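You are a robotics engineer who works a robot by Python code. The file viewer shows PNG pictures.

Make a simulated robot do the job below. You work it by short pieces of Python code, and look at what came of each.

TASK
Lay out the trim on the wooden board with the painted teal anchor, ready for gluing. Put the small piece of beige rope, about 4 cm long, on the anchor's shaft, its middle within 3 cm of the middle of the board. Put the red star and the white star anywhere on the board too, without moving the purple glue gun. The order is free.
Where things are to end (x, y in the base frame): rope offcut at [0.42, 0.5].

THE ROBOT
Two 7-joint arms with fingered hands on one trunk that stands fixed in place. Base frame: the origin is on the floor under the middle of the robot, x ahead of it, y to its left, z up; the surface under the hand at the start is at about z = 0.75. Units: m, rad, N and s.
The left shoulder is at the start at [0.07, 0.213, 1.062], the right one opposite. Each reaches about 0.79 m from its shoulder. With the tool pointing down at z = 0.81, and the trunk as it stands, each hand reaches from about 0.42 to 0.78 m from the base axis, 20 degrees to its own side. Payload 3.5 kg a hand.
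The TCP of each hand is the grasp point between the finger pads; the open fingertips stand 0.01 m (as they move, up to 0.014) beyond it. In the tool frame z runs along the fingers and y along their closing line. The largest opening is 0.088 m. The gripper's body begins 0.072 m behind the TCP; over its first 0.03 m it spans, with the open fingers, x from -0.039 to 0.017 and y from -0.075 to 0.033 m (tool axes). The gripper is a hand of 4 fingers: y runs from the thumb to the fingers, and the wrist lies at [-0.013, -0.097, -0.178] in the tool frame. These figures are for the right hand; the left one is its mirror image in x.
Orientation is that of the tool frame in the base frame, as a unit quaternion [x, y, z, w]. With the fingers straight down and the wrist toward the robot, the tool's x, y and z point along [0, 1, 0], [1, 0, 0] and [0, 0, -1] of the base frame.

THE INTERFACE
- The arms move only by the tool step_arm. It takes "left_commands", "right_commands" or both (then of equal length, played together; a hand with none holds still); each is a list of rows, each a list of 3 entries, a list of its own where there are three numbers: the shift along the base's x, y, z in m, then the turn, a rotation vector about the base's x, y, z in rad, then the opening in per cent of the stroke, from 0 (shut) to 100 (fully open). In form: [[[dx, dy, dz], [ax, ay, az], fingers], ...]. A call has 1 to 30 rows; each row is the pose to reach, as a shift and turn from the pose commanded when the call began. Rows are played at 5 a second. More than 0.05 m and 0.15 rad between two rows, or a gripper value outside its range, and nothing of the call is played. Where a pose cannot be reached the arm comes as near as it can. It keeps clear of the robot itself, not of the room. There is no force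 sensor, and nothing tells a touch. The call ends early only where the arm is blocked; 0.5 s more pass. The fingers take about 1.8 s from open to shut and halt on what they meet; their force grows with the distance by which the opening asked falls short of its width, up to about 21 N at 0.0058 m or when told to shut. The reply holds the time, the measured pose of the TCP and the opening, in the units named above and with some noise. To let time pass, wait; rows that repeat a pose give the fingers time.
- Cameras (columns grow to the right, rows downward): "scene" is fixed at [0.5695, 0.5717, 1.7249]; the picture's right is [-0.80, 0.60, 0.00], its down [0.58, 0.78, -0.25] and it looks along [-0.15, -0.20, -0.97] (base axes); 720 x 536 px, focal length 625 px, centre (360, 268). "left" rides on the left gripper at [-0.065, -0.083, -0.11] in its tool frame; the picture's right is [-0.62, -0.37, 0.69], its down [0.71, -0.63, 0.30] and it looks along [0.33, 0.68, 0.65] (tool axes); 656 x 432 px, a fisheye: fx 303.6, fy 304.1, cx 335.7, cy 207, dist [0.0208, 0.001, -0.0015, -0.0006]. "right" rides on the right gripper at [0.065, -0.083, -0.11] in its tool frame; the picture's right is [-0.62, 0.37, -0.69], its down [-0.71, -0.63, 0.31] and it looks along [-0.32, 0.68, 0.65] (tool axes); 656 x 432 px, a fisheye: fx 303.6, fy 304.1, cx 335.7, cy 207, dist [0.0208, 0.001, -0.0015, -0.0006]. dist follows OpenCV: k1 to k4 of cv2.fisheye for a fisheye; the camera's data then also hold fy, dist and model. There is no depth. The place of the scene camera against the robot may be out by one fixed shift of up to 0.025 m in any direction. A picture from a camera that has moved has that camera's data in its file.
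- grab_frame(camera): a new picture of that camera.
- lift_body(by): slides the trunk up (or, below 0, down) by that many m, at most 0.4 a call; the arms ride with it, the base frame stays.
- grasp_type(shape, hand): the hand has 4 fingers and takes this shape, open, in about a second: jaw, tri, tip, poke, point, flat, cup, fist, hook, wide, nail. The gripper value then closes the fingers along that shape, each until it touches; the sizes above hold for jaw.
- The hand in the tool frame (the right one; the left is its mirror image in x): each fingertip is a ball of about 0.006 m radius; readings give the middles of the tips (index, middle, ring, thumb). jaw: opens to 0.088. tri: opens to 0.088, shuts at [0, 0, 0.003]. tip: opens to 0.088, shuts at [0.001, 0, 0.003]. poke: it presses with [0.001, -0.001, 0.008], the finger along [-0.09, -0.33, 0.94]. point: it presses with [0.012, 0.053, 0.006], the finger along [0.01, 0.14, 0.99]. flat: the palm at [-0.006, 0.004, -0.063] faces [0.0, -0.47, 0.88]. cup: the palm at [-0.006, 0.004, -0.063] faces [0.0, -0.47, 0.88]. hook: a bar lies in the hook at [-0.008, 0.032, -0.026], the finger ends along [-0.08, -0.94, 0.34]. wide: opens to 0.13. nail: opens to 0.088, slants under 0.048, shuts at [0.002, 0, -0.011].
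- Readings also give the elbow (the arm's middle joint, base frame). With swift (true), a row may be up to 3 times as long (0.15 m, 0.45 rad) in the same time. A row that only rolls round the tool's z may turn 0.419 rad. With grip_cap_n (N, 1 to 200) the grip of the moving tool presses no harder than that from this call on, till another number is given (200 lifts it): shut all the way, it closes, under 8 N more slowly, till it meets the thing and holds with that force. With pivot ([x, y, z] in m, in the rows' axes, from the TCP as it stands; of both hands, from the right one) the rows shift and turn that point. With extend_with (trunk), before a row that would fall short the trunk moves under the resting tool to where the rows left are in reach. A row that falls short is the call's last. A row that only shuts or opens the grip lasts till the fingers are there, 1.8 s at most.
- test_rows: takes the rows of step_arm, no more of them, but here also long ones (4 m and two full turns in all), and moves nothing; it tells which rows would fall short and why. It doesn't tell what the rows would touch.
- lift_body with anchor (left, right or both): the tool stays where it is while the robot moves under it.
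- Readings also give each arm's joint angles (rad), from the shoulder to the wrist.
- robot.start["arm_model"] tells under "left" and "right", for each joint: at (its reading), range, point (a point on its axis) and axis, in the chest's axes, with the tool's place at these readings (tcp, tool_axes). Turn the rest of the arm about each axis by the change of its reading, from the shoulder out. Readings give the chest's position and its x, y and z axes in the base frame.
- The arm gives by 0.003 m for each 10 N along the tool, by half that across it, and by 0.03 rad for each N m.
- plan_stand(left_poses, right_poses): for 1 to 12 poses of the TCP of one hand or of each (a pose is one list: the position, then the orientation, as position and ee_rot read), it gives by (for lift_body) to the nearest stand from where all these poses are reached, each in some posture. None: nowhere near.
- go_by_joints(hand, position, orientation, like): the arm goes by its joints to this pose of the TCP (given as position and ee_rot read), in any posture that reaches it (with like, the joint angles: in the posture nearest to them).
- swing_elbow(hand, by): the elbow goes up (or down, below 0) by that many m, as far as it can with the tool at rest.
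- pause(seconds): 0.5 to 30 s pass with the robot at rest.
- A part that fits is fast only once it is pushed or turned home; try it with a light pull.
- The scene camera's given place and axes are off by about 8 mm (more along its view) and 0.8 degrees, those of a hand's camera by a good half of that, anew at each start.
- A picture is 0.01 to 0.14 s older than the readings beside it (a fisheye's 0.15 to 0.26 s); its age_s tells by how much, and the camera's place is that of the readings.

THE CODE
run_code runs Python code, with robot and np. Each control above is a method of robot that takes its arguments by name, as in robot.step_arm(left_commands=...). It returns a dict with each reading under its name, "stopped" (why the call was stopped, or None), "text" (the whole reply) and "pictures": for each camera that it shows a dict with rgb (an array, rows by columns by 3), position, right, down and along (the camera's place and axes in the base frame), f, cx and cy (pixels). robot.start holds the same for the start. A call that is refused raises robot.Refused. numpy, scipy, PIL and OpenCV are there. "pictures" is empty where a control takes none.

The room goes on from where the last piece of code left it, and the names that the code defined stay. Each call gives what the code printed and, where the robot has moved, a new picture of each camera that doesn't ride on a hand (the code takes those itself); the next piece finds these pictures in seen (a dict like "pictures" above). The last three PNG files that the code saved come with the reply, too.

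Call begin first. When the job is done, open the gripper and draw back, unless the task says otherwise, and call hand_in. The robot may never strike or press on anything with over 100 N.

Request:
begin()

```text
The code runs in /workdir/runs/start0.
time: 0.0
left_position: [0.3505, 0.4067, 0.9674]
left_ee_rot: [0.707, 0.707, 0.0, -0.001]
left_gripper_width: 0.0877
left_shape: jaw
left_fingertips: [[-0.0045, 0.0483, 0.0018], [0.0092, 0.0501, 0.0029], [0.0235, 0.0506, -0.0001], [-0.0001, -0.0496, 0.0011]]
left_joint angles: [2.913, 0.037, -1.108, 2.316, -0.768, -0.225, -0.709]
left_elbow: [0.1484, 0.25, 1.346]
right_position: [0.4983, 0.013, 0.9849]
right_ee_rot: [0.707, 0.708, -0.002, -0.001]
right_gripper_width: 0.0877
right_shape: jaw
right_fingertips: [[0.005, 0.0493, 0.0015], [-0.009, 0.0498, 0.0035], [-0.0228, 0.0495, 0.0003], [0.001, -0.05, 0.0009]]
right_joint angles: [2.592, -0.035, 0.909, 1.785, 0.843, -0.236, 0.209]
right_elbow: [0.2383, -0.1786, 1.3025]
trunk travel left (down, up): [-0.625, 0.215]
chest position: [0.0029, 0.0014, 1.0612]
chest axes: [[1.0, 0.0004, -0.0023], [-0.0004, 1.0, -0.0012], [0.0023, 0.0012, 1.0]]
at 0 s; pictures: scene
```

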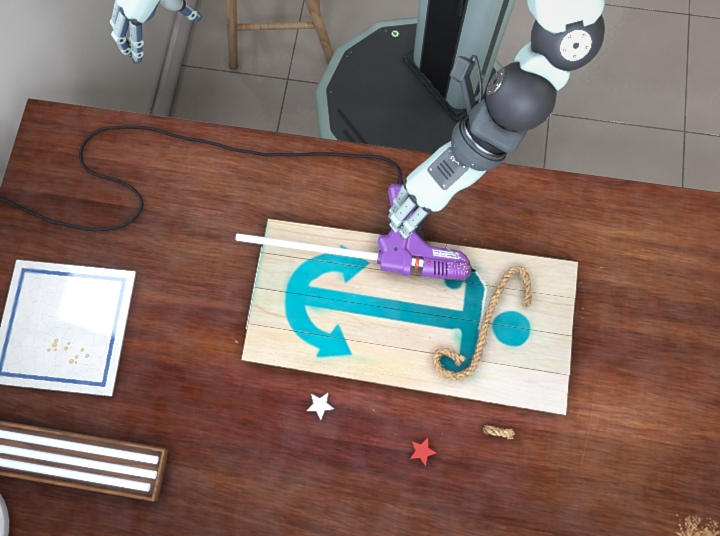

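```python
import numpy as np, cv2
from PIL import Image
s=robot.start
print(s.keys())
for k,v in s.items():
    if k not in('pictures','text'): print(k,v)
p=s['pictures']['scene']
print({k:v for k,v in p.items() if k!='rgb'})
def up(im,box,name,sc=4):
    x0,y0,x1,y1=box
    c=im[y0:y1,x0:x1]
    Image.fromarray(cv2.resize(c,None,fx=sc,fy=sc,interpolation=cv2.INTER_CUBIC)).save(name)
up(p['rgb'],(220,170,600,490),'a.png',3)
def ray(p,u,v):
    if 'dist' in p and p.get('dist') is not None and len(p['dist']):
        K=np.array([[p['f'],0,p['cx']],[0,p.get('fy',p['f']),p['cy']],[0,0,1.]])
        x,y=cv2.fisheye.undistortPoints(np.array([[[u,v]]],float),K,np.array(p['dist'],float)).ravel()
    else:
        x=(u-p['cx'])/p['f'];y=(v-p['cy'])/p['f']
    return np.array(p['along'])+x*np.array(p['right'])+y*np.array(p['down'])
def onz(p,u,v,z):
    r=ray(p,u,v);o=np.array(p['position']);return o+r*(z-o[2])/r[2]
for n,(u,v) in dict(white=(320,405),red=(423,451),rope=(499,432),c1=(268,219),c2=(578,261),c3=(566,414),c4=(242,360),gun=(420,260)).items():
    print(n,onz(p,u,v,0.755),onz(p,u,v,0.77))
```

```text
dict_keys(['stopped', 'text', 'time', 'left_position', 'left_ee_rot', 'left_gripper_width', 'left_shape', 'left_fingertips', 'left_joint angles', 'left_elbow', 'right_position', 'right_ee_rot', 'right_gripper_width', 'right_shape', 'right_fingertips', 'right_joint angles', 'right_elbow', 'trunk travel left (down, up)', 'chest position', 'chest axes', 'pictures', 'arm_model'])
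stopped None
time 0.0
left_position [0.3505, 0.4067, 0.9674]
left_ee_rot [0.707, 0.707, 0.0, -0.001]
left_gripper_width 0.0877
left_shape jaw
left_fingertips [[-0.0045, 0.0483, 0.0018], [0.0092, 0.0501, 0.0029], [0.0235, 0.0506, -0.0001], [-0.0001, -0.0496, 0.0011]]
left_joint angles [2.913, 0.037, -1.108, 2.316, -0.768, -0.225, -0.709]
left_elbow [0.1484, 0.25, 1.346]
right_position [0.4983, 0.013, 0.9849]
right_ee_rot [0.707, 0.708, -0.002, -0.001]
right_gripper_width 0.0877
right_shape jaw
right_fingertips [[0.005, 0.0493, 0.0015], [-0.009, 0.0498, 0.0035], [-0.0228, 0.0495, 0.0003], [0.001, -0.05, 0.0009]]
right_joint angles [2.592, -0.035, 0.909, 1.785, 0.843, -0.236, 0.209]
right_elbow [0.2383, -0.1786, 1.3025]
trunk travel left (down, up) [-0.625, 0.215]
chest position [0.0029, 0.0014, 1.0612]
chest axes [[1.0, 0.0004, -0.0023], [-0.0004, 1.0, -0.0012], [0.0023, 0.0012, 1.0]]
arm_model {'left': {'at': [2.91226, 0.03683, -1.10898, 2.31692, -0.76794, -0.22462, -0.70825], 'range': [[-1.15192, 2.96706], [-0.40143, 2.56563], [-2.56563, 2.56563], [0.03491, 2.51327], [-1.46608, 1.46608], [-2.00713, 2.00713], [-3.00197, 3.00197]], 'point': [[0.0676, 0.1441, 0.0005], [0.0676, 0.2116, 0.0006], [0.0875, 0.2147, 0.0868], [0.1463, 0.248, 0.2841], [0.195, 0.4065, 0.1344], [0.2474, 0.4171, 0.0856], [0.2807, 0.4172, 0.0418]], 'axis': [[0.0, -1.0, -0.0012], [-0.9743, -0.0003, 0.2251], [-0.225, -0.0356, -0.9737], [-0.876, 0.445, 0.1861], [0.4548, 0.6335, 0.6259], [0.5186, -0.7598, 0.3922], [-0.6046, -0.0014, 0.7966]], 'slides': [False, False, False, False, False, False, False], 'tcp': [0.3449, 0.4048, -0.0919], 'tool_axes': [[-0.0005, 1.0, 0.0014], [1.0, 0.0005, 0.0034], [0.0034, 0.0014, -1.0]]}, 'right': {'at': [2.59181, -0.0356, 0.90932, 1.78512, 0.84352, -0.2351, 0.20944], 'range':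 [[-1.15192, 2.96706], [-0.40143, 2.56563], [-2.56563, 2.56563], [0.03491, 2.51327], [-1.46608, 1.46608], [-2.00713, 2.00713], [-3.00197, 3.00197]], 'point': [[0.0676, -0.1467, 0.0001], [0.0676, -0.2142, 0.0], [0.1136, -0.2112, 0.0756], [0.2359, -0.1812, 0.2419], [0.3396, -0.0062, 0.1495], [0.3952, -0.0026, 0.1034], [0.4285, -0.0025, 0.0596]], 'axis': [[0.0, -1.0, -0.0012], [0.8538, 0.0006, -0.5206], [0.5203, 0.0345, 0.8533], [-0.6851, 0.6134, 0.3929], [-0.6169, -0.2016, -0.7608], [0.166, -0.9782, 0.1246], [0.6046, 0.0011, -0.7965]], 'slides': [False, False, False, False, False, False, False], 'tcp': [0.4927, 0.0103, -0.074], 'tool_axes': [[-0.0004, 1.0, 0.0011], [1.0, 0.0004, 0.0035], [0.0035, 0.0011, -1.0]]}}
{'position': array([0.5695, 0.5717, 1.7249]), 'right': array([-0.8011,  0.5986,  0.    ]), 'down': array([ 0.5796,  0.7757, -0.2496]), 'along': array([-0.1494, -0.2   , -0.9683]), 'f': 624.8, 'cx': 360.0, 'cy': 268.0, 'age_s': 0.11}
white [0.59697098 0.5070089  0.755     ] [0.59654612 0.50800938 0.77      ]
red [0.5132328  0.65324399 0.755     ] [0.514103   0.65198287 0.77      ]
rope [0.40486353 0.70002362 0.755     ] [0.40740971 0.69803903 0.77      ]
c1 [0.49088823 0.21493461 0.755     ] [0.492104   0.22045217 0.77      ]
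c2 [0.13211066 0.57186866 0.755     ] [0.13887511 0.57186605 0.77      ]
c3 [0.30677638 0.74045358 0.755     ] [0.31083953 0.73784372 0.77      ]
c4 [0.65368919 0.37982212 0.755     ] [0.65238716 0.38278961 0.77      ]
gun [0.33458694 0.41849429 0.755     ] [0.33821999 0.4208637  0.77      ]
at 0 s; pictures: a.png
```

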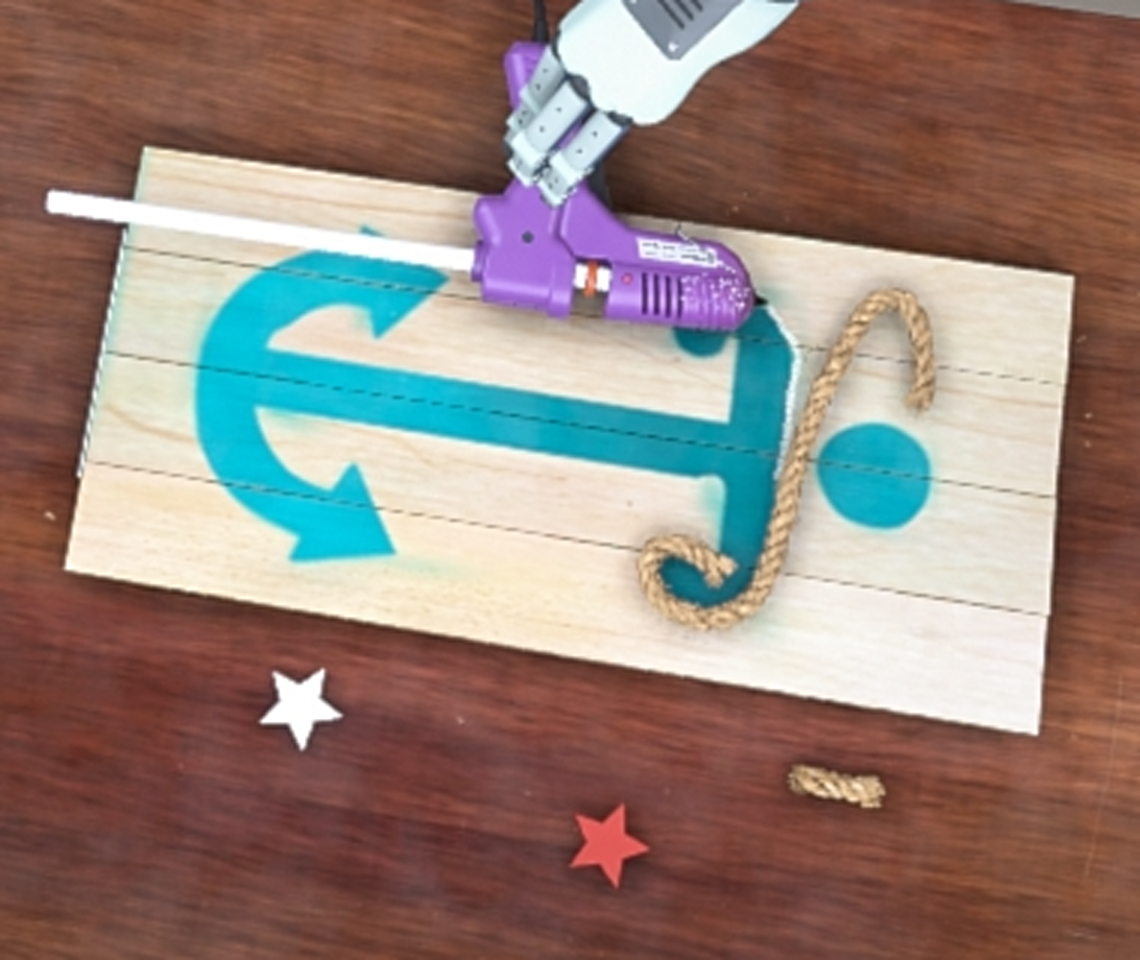

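```python
r=robot.grab_frame(camera='left')
print(r.keys())
pl=r['pictures']['left']
print({k:v for k,v in pl.items() if k!='rgb'})
Image.fromarray(cv2.resize(pl['rgb'],None,fx=2,fy=2,interpolation=cv2.INTER_CUBIC)).save('l.png')
r=robot.grab_frame(camera='right')
pr=r['pictures']['right']
Image.fromarray(cv2.resize(pr['rgb'],None,fx=2,fy=2,interpolation=cv2.INTER_CUBIC)).save('r.png')
```

```text
dict_keys(['stopped', 'text', 'taken', 'pictures'])
{'position': array([0.2669, 0.3422, 1.0765]), 'right': array([-0.3685, -0.6217, -0.6912]), 'down': array([-0.6314,  0.7131, -0.3048]), 'along': array([ 0.6823,  0.3241, -0.6553]), 'f': 303.6, 'cx': 335.7, 'cy': 207.0, 'fy': 304.1, 'dist': array([ 0.0208,  0.001 , -0.0015, -0.0006]), 'model': 'fisheye', 'age_s': 0.186}
at 0 s; pictures: l.png, r.png
```

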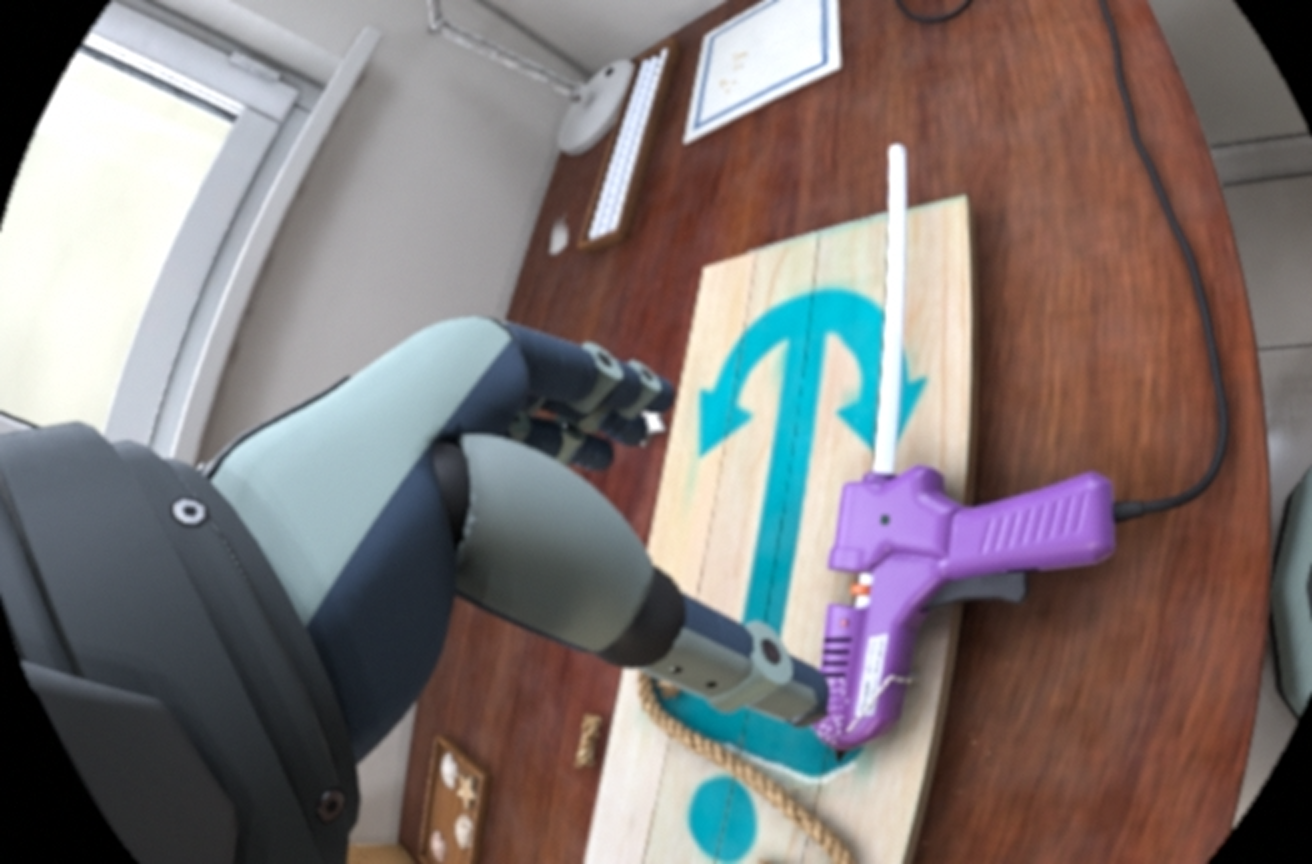

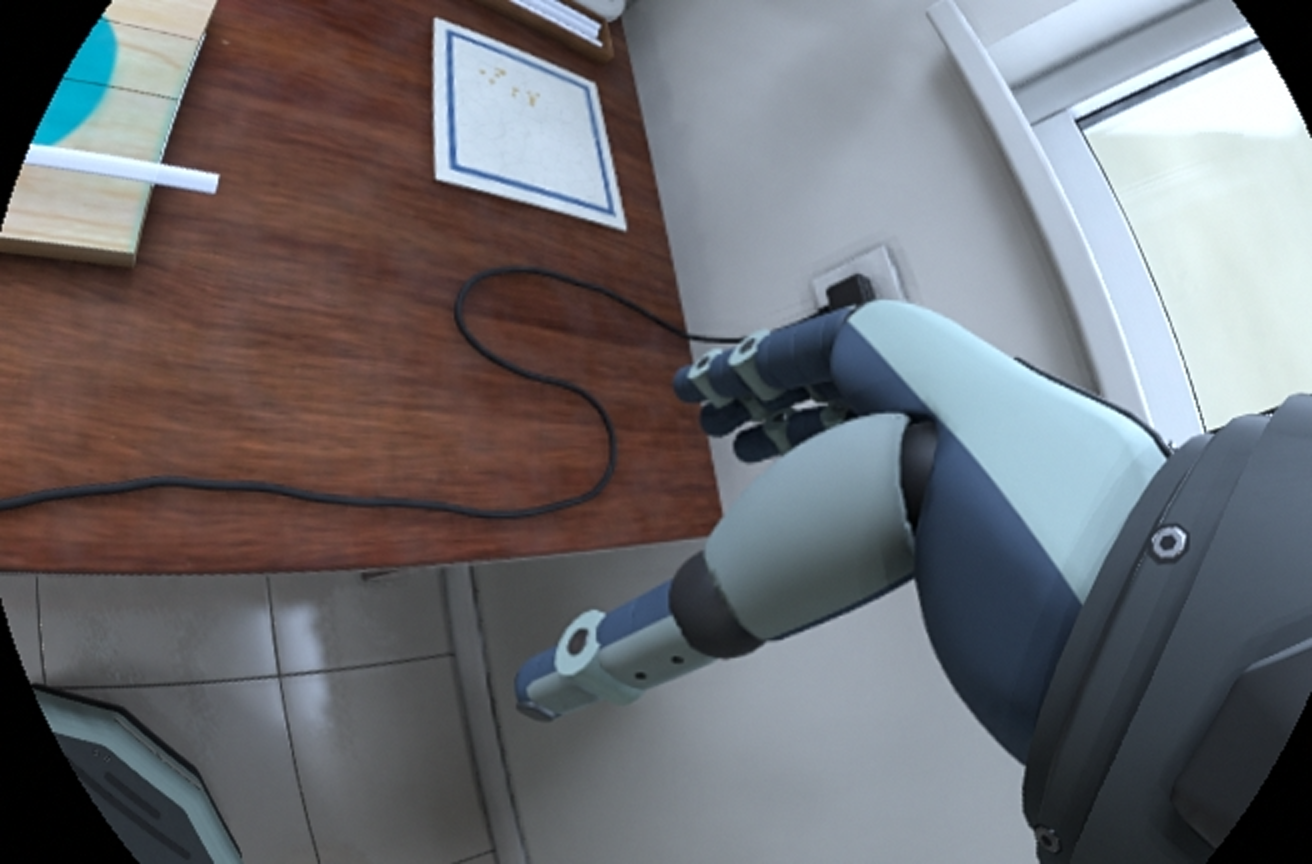

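```python
from scipy.spatial.transform import Rotation as R
def tri(obs):
    A=np.zeros((3,3));b=np.zeros(3)
    for p,u,v in obs:
        d=ray(p,u,v);d/=np.linalg.norm(d);M=np.eye(3)-np.outer(d,d);A+=M;b+=M@np.array(p['position'])
    X=np.linalg.solve(A,b)
    res=[]
    for p,u,v in obs:
        d=ray(p,u,v);d/=np.linalg.norm(d);w=X-p['position'];res.append(np.linalg.norm(w-d*(w@d)))
    return X.round(4),np.round(res,4)
def proj(p,X):
    w=np.array(X)-p['position'];c=np.array([w@p['right'],w@p['down'],w@p['along']])
    if p.get('dist') is not None:
        K=np.array([[p['f'],0,p['cx']],[0,p.get('fy',p['f']),p['cy']],[0,0,1.]])
        return cv2.fisheye.projectPoints(c.reshape(1,1,3),np.zeros(3),np.zeros(3),K,np.array(p['dist'],float))[0].ravel()
    return np.array([p['cx']+p['f']*c[0]/c[2],p['cy']+p['f']*c[1]/c[2]])
ps=robot.start['pictures']['scene']
print(tri([(pl,483.5,97.5),(pr,67,126.5)]))
print('stick',tri([(pl,448,72),(pr,109,91.5)]))
for z in (0.75,0.76,0.77):
    print(z,'c1',onz(pl,483.5,97.5,z),'c4',onz(pl,351.5,133,z),'rope',onz(pl,294,370,z))
q=[0.707,0.707,0,0]
def Q(yaw): return (R.from_rotvec([0,0,yaw])*R.from_quat(q)).as_quat()
for yaw in (0,30,45,60,90):
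  try:
    print(yaw,robot.plan_stand(left_poses=[[0.62,0.53,0.755]+list(Q(np.radians(yaw))),[0.535,0.675,0.755]+list(Q(np.radians(yaw))),[0.43,0.72,0.755]+list(Q(np.radians(yaw))),[0.42,0.5,0.775]+list(Q(np.radians(yaw)))]))
  except Exception as e: print(e)
```

```text
(array([0.5191, 0.2388, 0.7689]), array([0.0032, 0.0032]))
stick (array([0.5768, 0.2383, 0.7895]), array([0.0026, 0.0026]))
0.75 c1 [0.53060093 0.23147545 0.75      ] c4 [0.70098133 0.40266578 0.75      ] rope [0.42923142 0.71824945 0.75      ]
0.76 c1 [0.52252434 0.23486671 0.76      ] c4 [0.68768634 0.40081384 0.76      ] rope [0.42425956 0.70673185 0.76      ]
0.77 c1 [0.51444774 0.23825797 0.77      ] c4 [0.67439136 0.39896191 0.77      ] rope [0.41928769 0.69521426 0.77      ]
0 {'stopped': None, 'text': 'by: None', 'by': None, 'pictures': {}}
30 {'stopped': None, 'text': 'by: None', 'by': None, 'pictures': {}}
45 {'stopped': None, 'text': 'by: -0.1', 'by': -0.1, 'pictures': {}}
60 {'stopped': None, 'text': 'by: -0.1', 'by': -0.1, 'pictures': {}}
90 {'stopped': None, 'text': 'by: None', 'by': None, 'pictures': {}}
at 0 s; pictures: scene
```

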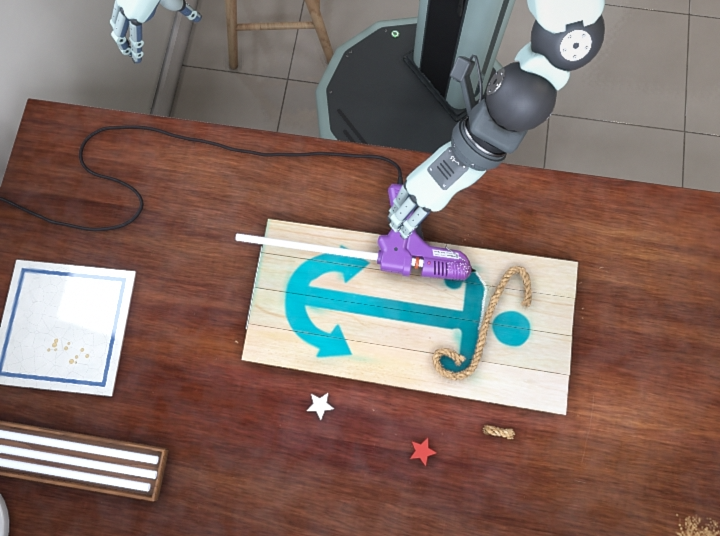

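```python
last=dict(robot.start)
def upd(r):
    global last
    for k,v in r.items():
        if k not in ('pictures',): last[k]=v
    return r
def show(r=None):
    print('t',last['time'],'pos',last['left_position'],'rot',last['left_ee_rot'],'w',last['left_gripper_width'],'stopped',last['stopped'])
r=upd(robot.lift_body(by=-0.1,anchor='both'))
print(r['text'])
def Rt(yaw): return R.from_rotvec([0,0,np.radians(yaw)])*R.from_matrix(np.array([[0,1,0],[1,0,0],[0,0,-1.]]).T)
def rows_to(pos,rot,g,step=0.03,astep=0.1,n=None):
    p0=np.array(last['left_position']);r0=R.from_quat(last['left_ee_rot'])
    d=np.array(pos)-p0;a=(rot*r0.inv()).as_rotvec() if rot is not None else np.zeros(3)
    if n is None: n=max(1,int(np.ceil(max(np.linalg.norm(d)/step,np.linalg.norm(a)/astep))))
    return [[list(map(float,d*(i+1)/n)),list(map(float,a*(i+1)/n)),g] for i in range(n)]
rows=rows_to([0.43,0.66,0.90],Rt(45),100)
print(robot.test_rows(left_commands=rows)['text'])
```

```text
time: 2.1
left_position: [0.3488, 0.4078, 0.9684]
left_ee_rot: [0.706, 0.708, 0.0, -0.001]
left_gripper_width: 0.0877
left_shape: jaw
left_fingertips: [[-0.0045, 0.0483, 0.0018], [0.0092, 0.0501, 0.0029], [0.0235, 0.0506, -0.0001], [-0.0001, -0.0496, 0.0011]]
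left_joint angles: [2.962, -0.136, -1.239, 2.115, -0.986, -0.518, -0.438]
left_elbow: [0.1323, 0.2007, 1.2513]
right_position: [0.4972, 0.0132, 0.9872]
right_ee_rot: [0.707, 0.708, -0.002, -0.001]
right_gripper_width: 0.0877
right_shape: jaw
right_fingertips: [[0.005, 0.0493, 0.0015], [-0.009, 0.0498, 0.0035], [-0.0228, 0.0495, 0.0003], [0.001, -0.05, 0.0009]]
right_joint angles: [2.744, -0.033, 0.925, 1.58, 0.902, -0.52, 0.045]
right_elbow: [0.1994, -0.1806, 1.2265]
trunk travel left (down, up): [-0.525, 0.315]
chest position: [0.0015, 0.0012, 0.9622]
chest axes: [[1.0, 0.0, -0.0021], [0.0, 1.0, -0.0011], [0.0021, 0.0011, 1.0]]
every row is in reach
left fingertips at the last pose, as now bent (base frame): [[0.468, 0.689, 0.898], [0.459, 0.7, 0.897], [0.449, 0.71, 0.9], [0.394, 0.623, 0.899]]
at 2 s; pictures: scene
```

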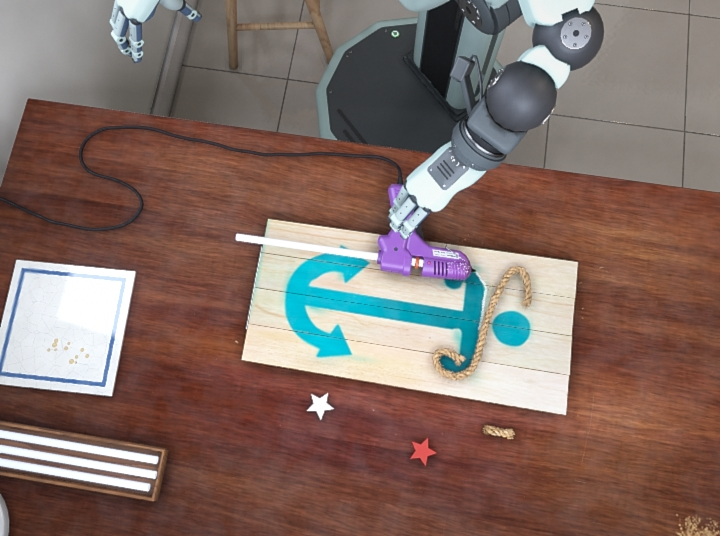

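```python
def move(pos,rot,g,step=0.03,astep=0.1,n=None,hold=0,**kw):
    rows=rows_to(pos,rot,g,step,astep,n)
    rows+= [rows[-1]]*hold
    r=upd(robot.step_arm(left_commands=rows,**kw)); show()
    if r['stopped'] or 'short' in r['text']: print(r['text'])
    return r
shots={}
def snap(name,sc=2,save=True):
    upd(robot.pause(seconds=0.5))
    p=robot.grab_frame(camera='left')['pictures']['left']
    p['tcp']=np.array(last['left_position']);p['q']=np.array(last['left_ee_rot'])
    shots[name]=p
    if save: Image.fromarray(cv2.resize(p['rgb'],None,fx=sc,fy=sc,interpolation=cv2.INTER_CUBIC)).save(name+'.png')
    return p
move([0.43,0.66,0.90],Rt(45),100)
p=snap('s1')
upd(robot.grasp_type(shape='nail',hand='left'))
print(last['text'])
move([0.50,0.60,0.88],Rt(45),100)
p=snap('s2')
```

```text
t 5.3 pos [0.4286, 0.6587, 0.8991] rot [0.385, 0.923, 0.001, 0.001] w 0.0877 stopped None
time: 6.7
left_position: [0.4288, 0.6595, 0.8977]
left_ee_rot: [0.385, 0.923, 0.001, 0.001]
left_gripper_width: 0.086
left_shape: nail
left_fingertips: [[-0.0002, 0.0485, 0.0018], [0.0079, -0.0032, -0.038], [0.0211, -0.0061, -0.0444], [-0.0001, -0.0496, 0.0011]]
left_joint angles: [2.471, 0.387, -1.211, 1.328, -0.686, -0.36, 0.295]
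left_elbow: [0.242, 0.3482, 1.1632]
right_position: [0.4971, 0.0132, 0.9853]
right_ee_rot: [0.707, 0.708, -0.002, -0.001]
right_gripper_width: 0.0877
right_shape: jaw
right_fingertips: [[0.005, 0.0493, 0.0015], [-0.009, 0.0498, 0.0035], [-0.0228, 0.0495, 0.0003], [0.001, -0.05, 0.0009]]
right_joint angles: [2.742, -0.028, 0.923, 1.588, 0.901, -0.515, 0.047]
right_elbow: [0.2002, -0.1787, 1.2307]
trunk travel left (down, up): [-0.525, 0.315]
chest position: [0.0032, 0.0011, 0.9613]
chest axes: [[1.0, 0.0, -0.0026], [0.0, 1.0, -0.0019], [0.0026, 0.0019, 1.0]]
t 8.1 pos [0.5001, 0.5982, 0.8818] rot [0.381, 0.925, 0.0, 0.001] w 0.086 stopped None
at 9 s; pictures: scene, s1.png, s2.png
```

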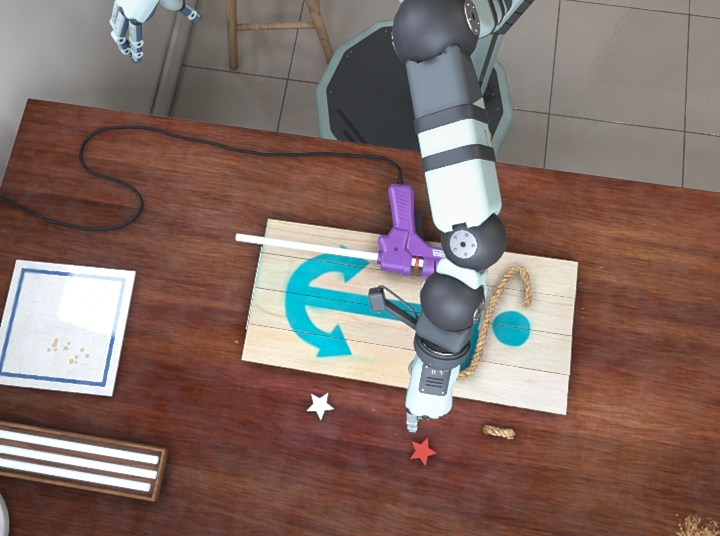

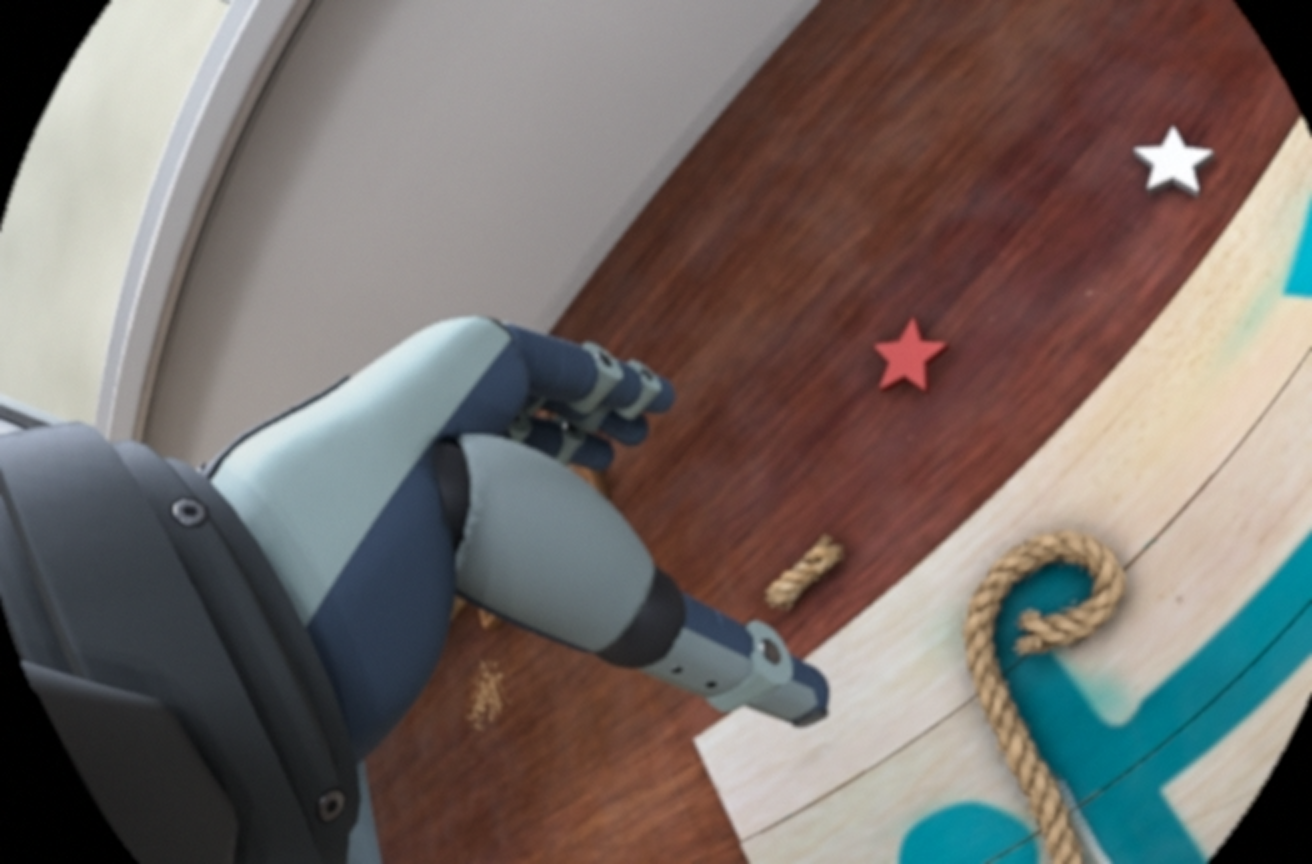

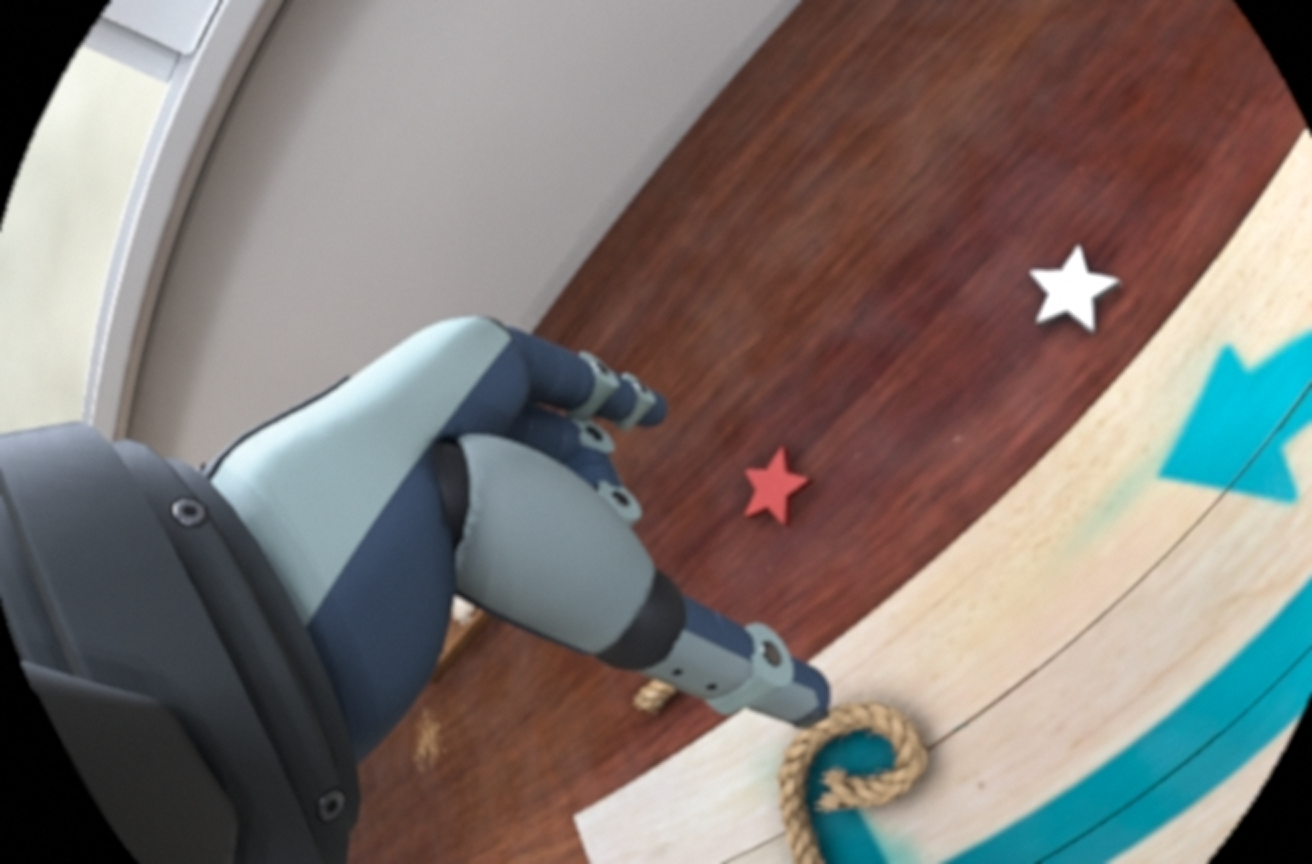

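```python
h=lambda p,U,V:(p,U/2-.25,V/2-.25)
s1,s2=shots['s1'],shots['s2']
print('red',tri([h(s1,910,356),h(s2,775,487)]))
print('white',tri([h(s1,1173,162),h(s2,1073,289)]))
print('c3',tri([h(s1,694,738),h(s2,575,816)]))
print('dot',tri([h(s1,1180,598),h(s2,981,786)]))
print('speck',tri([h(s1,1090,294),h(s2,957,439)]))
print('offcut',tri([h(s1,805,573),h(pl,588,741)]))
print('arrow tip',tri([h(s2,1159,476),h(pl,701,457)]))
for z in (0.75,0.755,0.76):
    print(z,onz(*h(s1,805,573),z),onz(*h(s1,774,601),z),onz(*h(s1,835,545),z))
    print('  red',onz(*h(s1,910,356),z),onz(*h(s2,775,487),z))
    print('  white',onz(*h(s1,1173,162),z),onz(*h(s2,1073,289),z))
up(s1['rgb'],(360,130,640,320),'a.png',5)
up(s2['rgb'],(340,100,600,290),'b.png',5)
```

```text
red (array([0.5399, 0.6765, 0.7462]), array([0., 0.]))
white (array([0.6307, 0.5296, 0.738 ]), array([0., 0.]))
c3 (array([0.3345, 0.76  , 0.7649]), array([0.0006, 0.0006]))
dot (array([0.4272, 0.5481, 0.7639]), array([0.0007, 0.0007]))
speck (array([0.5639, 0.5848, 0.7386]), array([0.0003, 0.0003]))
offcut (array([0.4294, 0.7214, 0.7487]), array([0.0008, 0.0008]))
arrow tip (array([0.5411, 0.4954, 0.762 ]), array([0.0009, 0.0009]))
0.75 [0.42873308 0.72123085 0.75      ] [0.41269387 0.73712623 0.75      ] [0.44375313 0.70641431 0.75      ]
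  red [0.5380573  0.67476948 0.75      ] [0.53908724 0.6737224  0.75      ]
  white [0.62116506 0.53085    0.75      ] [0.62391894 0.52793967 0.75      ]
0.755 [0.42849785 0.71804297 0.755     ] [0.4127696  0.73363018 0.755     ] [0.4432267  0.70351368 0.755     ]
  red [0.53570257 0.67248236 0.755     ] [0.53804661 0.67002718 0.755     ]
  white [0.61719909 0.5313531  0.755     ] [0.62112631 0.52725525 0.755     ]
0.76 [0.42826263 0.71485509 0.76      ] [0.41284533 0.73013413 0.76      ] [0.44270027 0.70061305 0.76      ]
  red [0.53334783 0.67019525 0.76      ] [0.53700598 0.66633196 0.76      ]
  white [0.61323311 0.5318562  0.76      ] [0.61833369 0.52657083 0.76      ]
at 9 s; pictures: a.png, b.png
```

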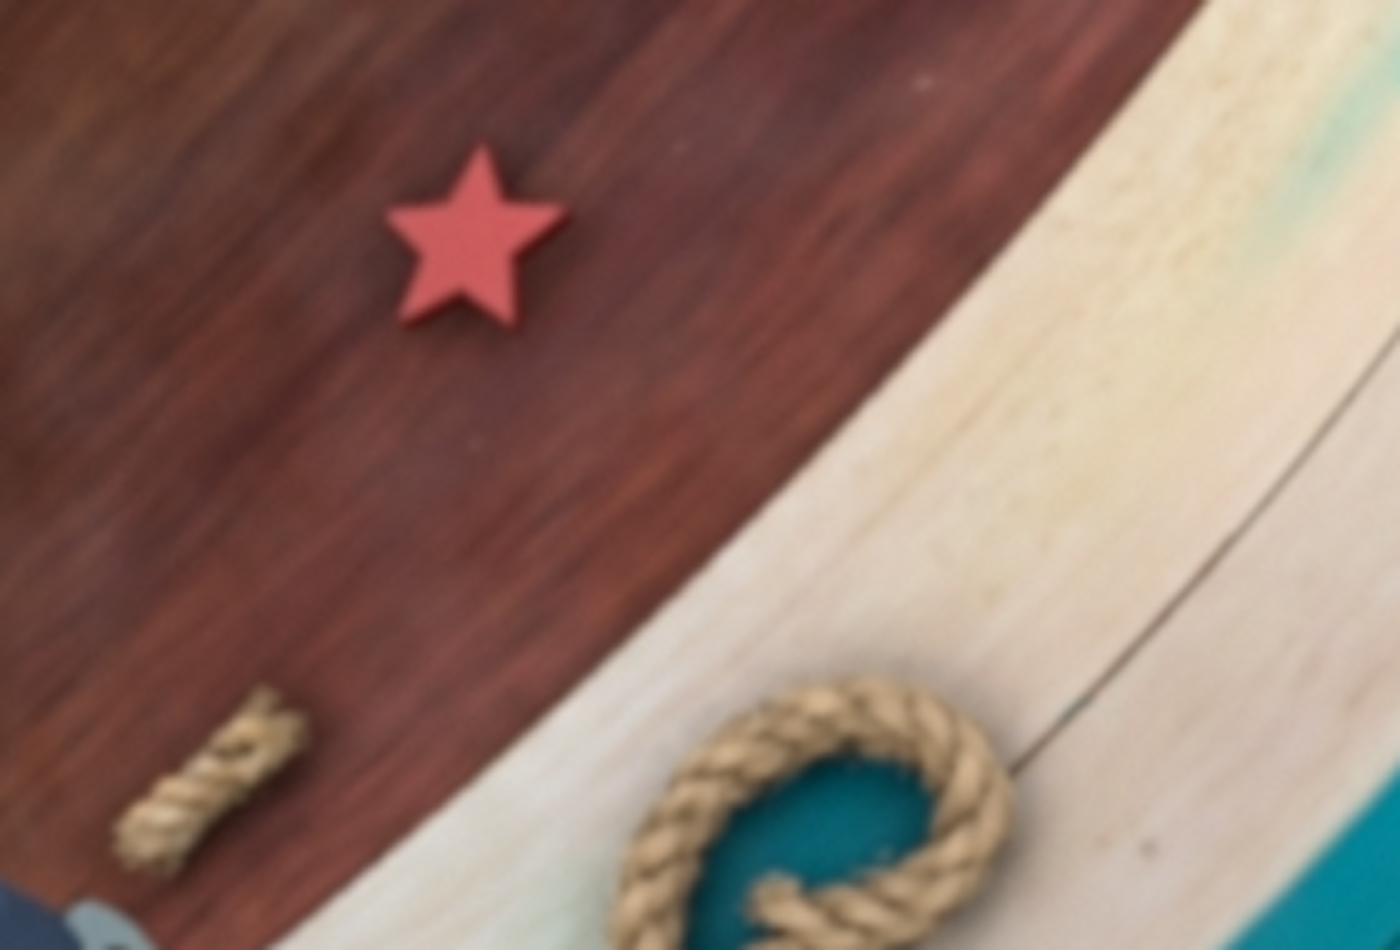

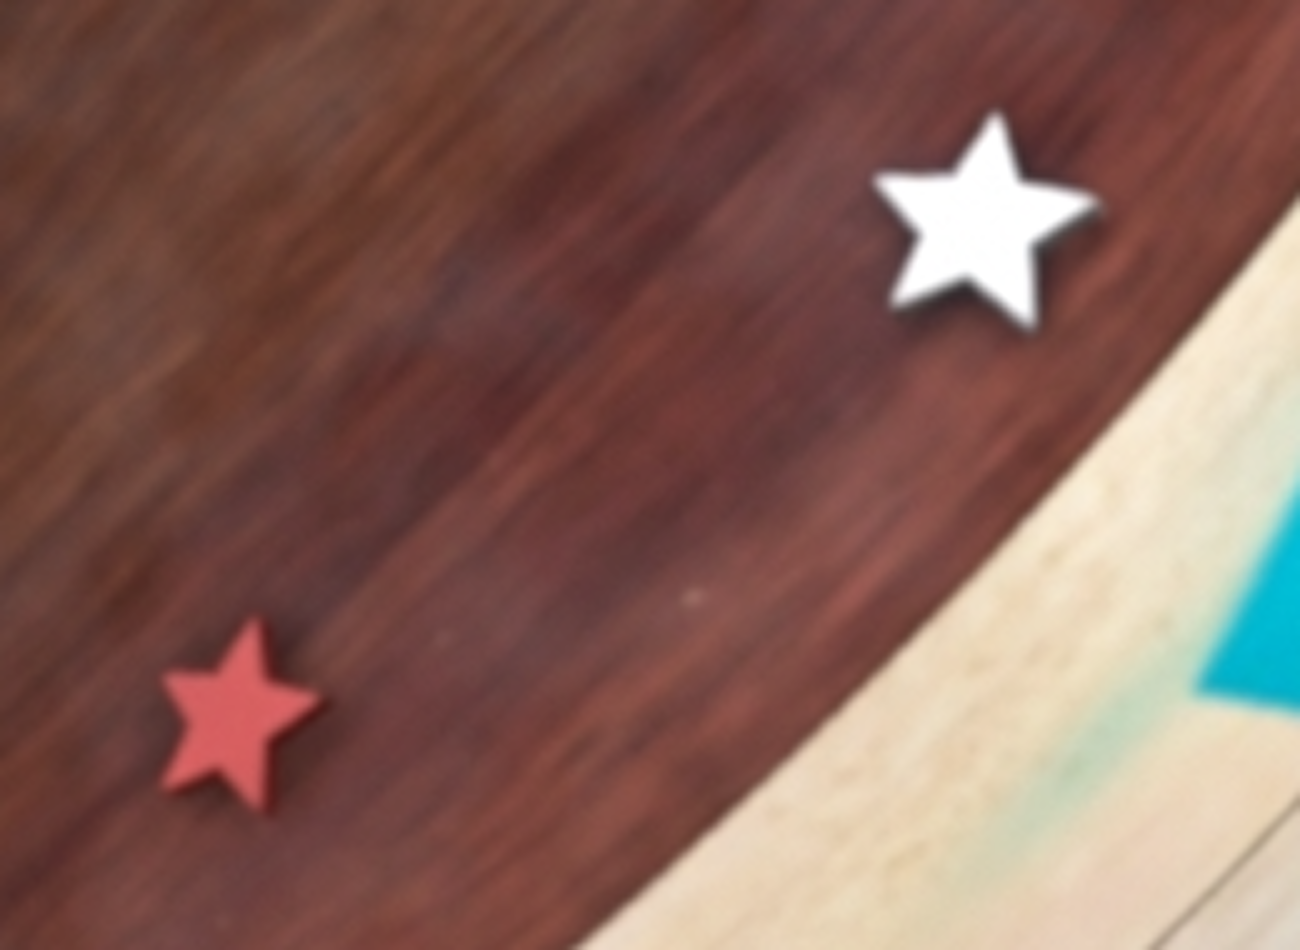

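```python
views=[('s3',[0.56,0.56,0.84],20),('s4',[0.58,0.54,0.82],65),('s5',[0.50,0.66,0.82],75),('s6',[0.45,0.68,0.83],30)]
for n,pos,yaw in views:
    rows=rows_to(pos,Rt(yaw),45)
    t=robot.test_rows(left_commands=rows)['text']
    print(n,t.split('\n')[0])
    if not t.startswith('every row'): continue
    move(pos,Rt(yaw),45)
    snap(n,save=False)
ims=[shots[n]['rgb'] for n,_,_ in views if n in shots]
while len(ims)<4: ims.append(ims[0]*0)
Image.fromarray(np.vstack([np.hstack(ims[:2]),np.hstack(ims[2:])])).save('m.png')
print(last['left_fingertips'])
```

```text
s3 every row is in reach
t 10.1 pos [0.5601, 0.562, 0.8402] rot [0.573, 0.819, -0.002, 0.001] w 0.0383 stopped None
s4 every row is in reach
t 12.5 pos [0.5817, 0.5378, 0.8201] rot [0.217, 0.976, 0.0, -0.002] w 0.0399 stopped None
s5 every row is in reach
t 14.5 pos [0.4971, 0.6613, 0.8208] rot [0.135, 0.991, 0.002, -0.002] w 0.0399 stopped None
s6 every row is in reach
t 17.1 pos [0.4513, 0.6802, 0.8288] rot [0.498, 0.867, -0.003, 0.003] w 0.0399 stopped None
[[-0.0011, 0.0257, -0.0091], [0.0076, -0.0027, -0.0399], [0.0206, -0.0058, -0.0473], [-0.0004, -0.027, -0.0125]]
at 18 s; pictures: scene, m.png
```

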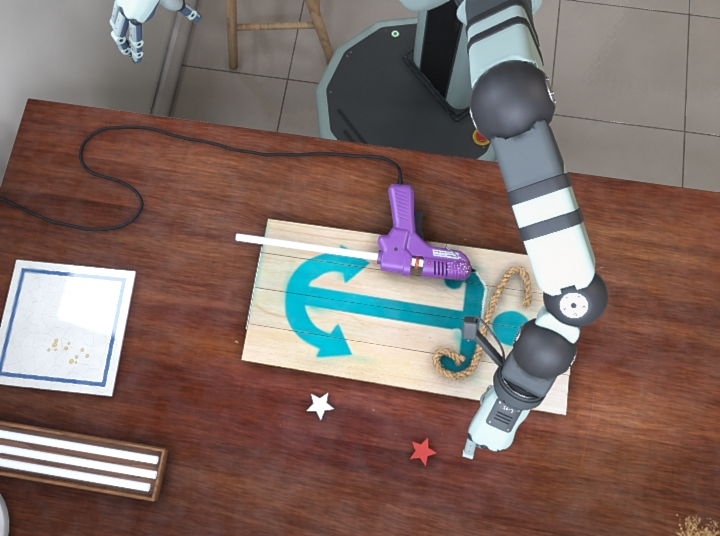

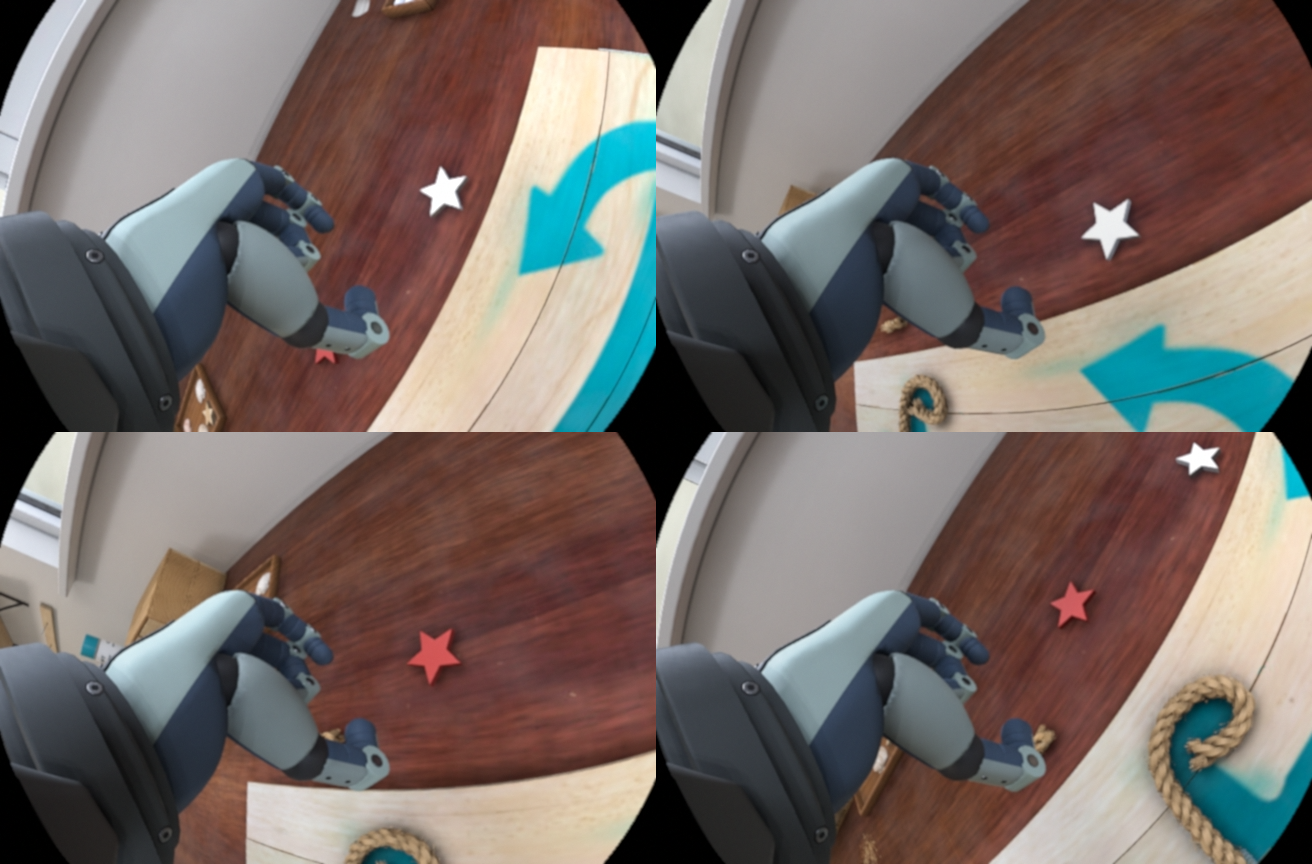

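```python
shots['s0']=pl; pl['tcp']=np.array(robot.start['left_position']);pl['q']=np.array(robot.start['left_ee_rot'])
pts=dict(red=[0.5385,0.675,0.75],white=[0.624,0.529,0.75],speck=[0.559,0.583,0.746],arrow=[0.540,0.496,0.764],dot=[0.4272,0.548,0.764],c3=[0.3345,0.76,0.765],c4=[0.681,0.40,0.765])
names=['s0','s1','s2','s3','s4','s5','s6']
W=30;SC=3
tiles=[];org={}
for k,X in pts.items():
    row=[]
    for n in names:
        u,v=proj(shots[n],X);u0=int(round(u))-W;v0=int(round(v))-W
        org[k,n]=(u0,v0)
        im=np.pad(shots[n]['rgb'],((400,400),(400,400),(0,0)))
        if -100<u0<700 and -100<v0<500: c=im[v0+400:v0+400+2*W,u0+400:u0+400+2*W]
        else: c=np.zeros((2*W,2*W,3),np.uint8)
        c=cv2.resize(c,None,fx=SC,fy=SC,interpolation=cv2.INTER_CUBIC)
        c[0,:]=255;c[:,0]=255
        row.append(c)
    tiles.append(np.hstack(row))
Image.fromarray(np.vstack(tiles)).save('t.png')
```

```text
at 18 s; pictures: t.png
```

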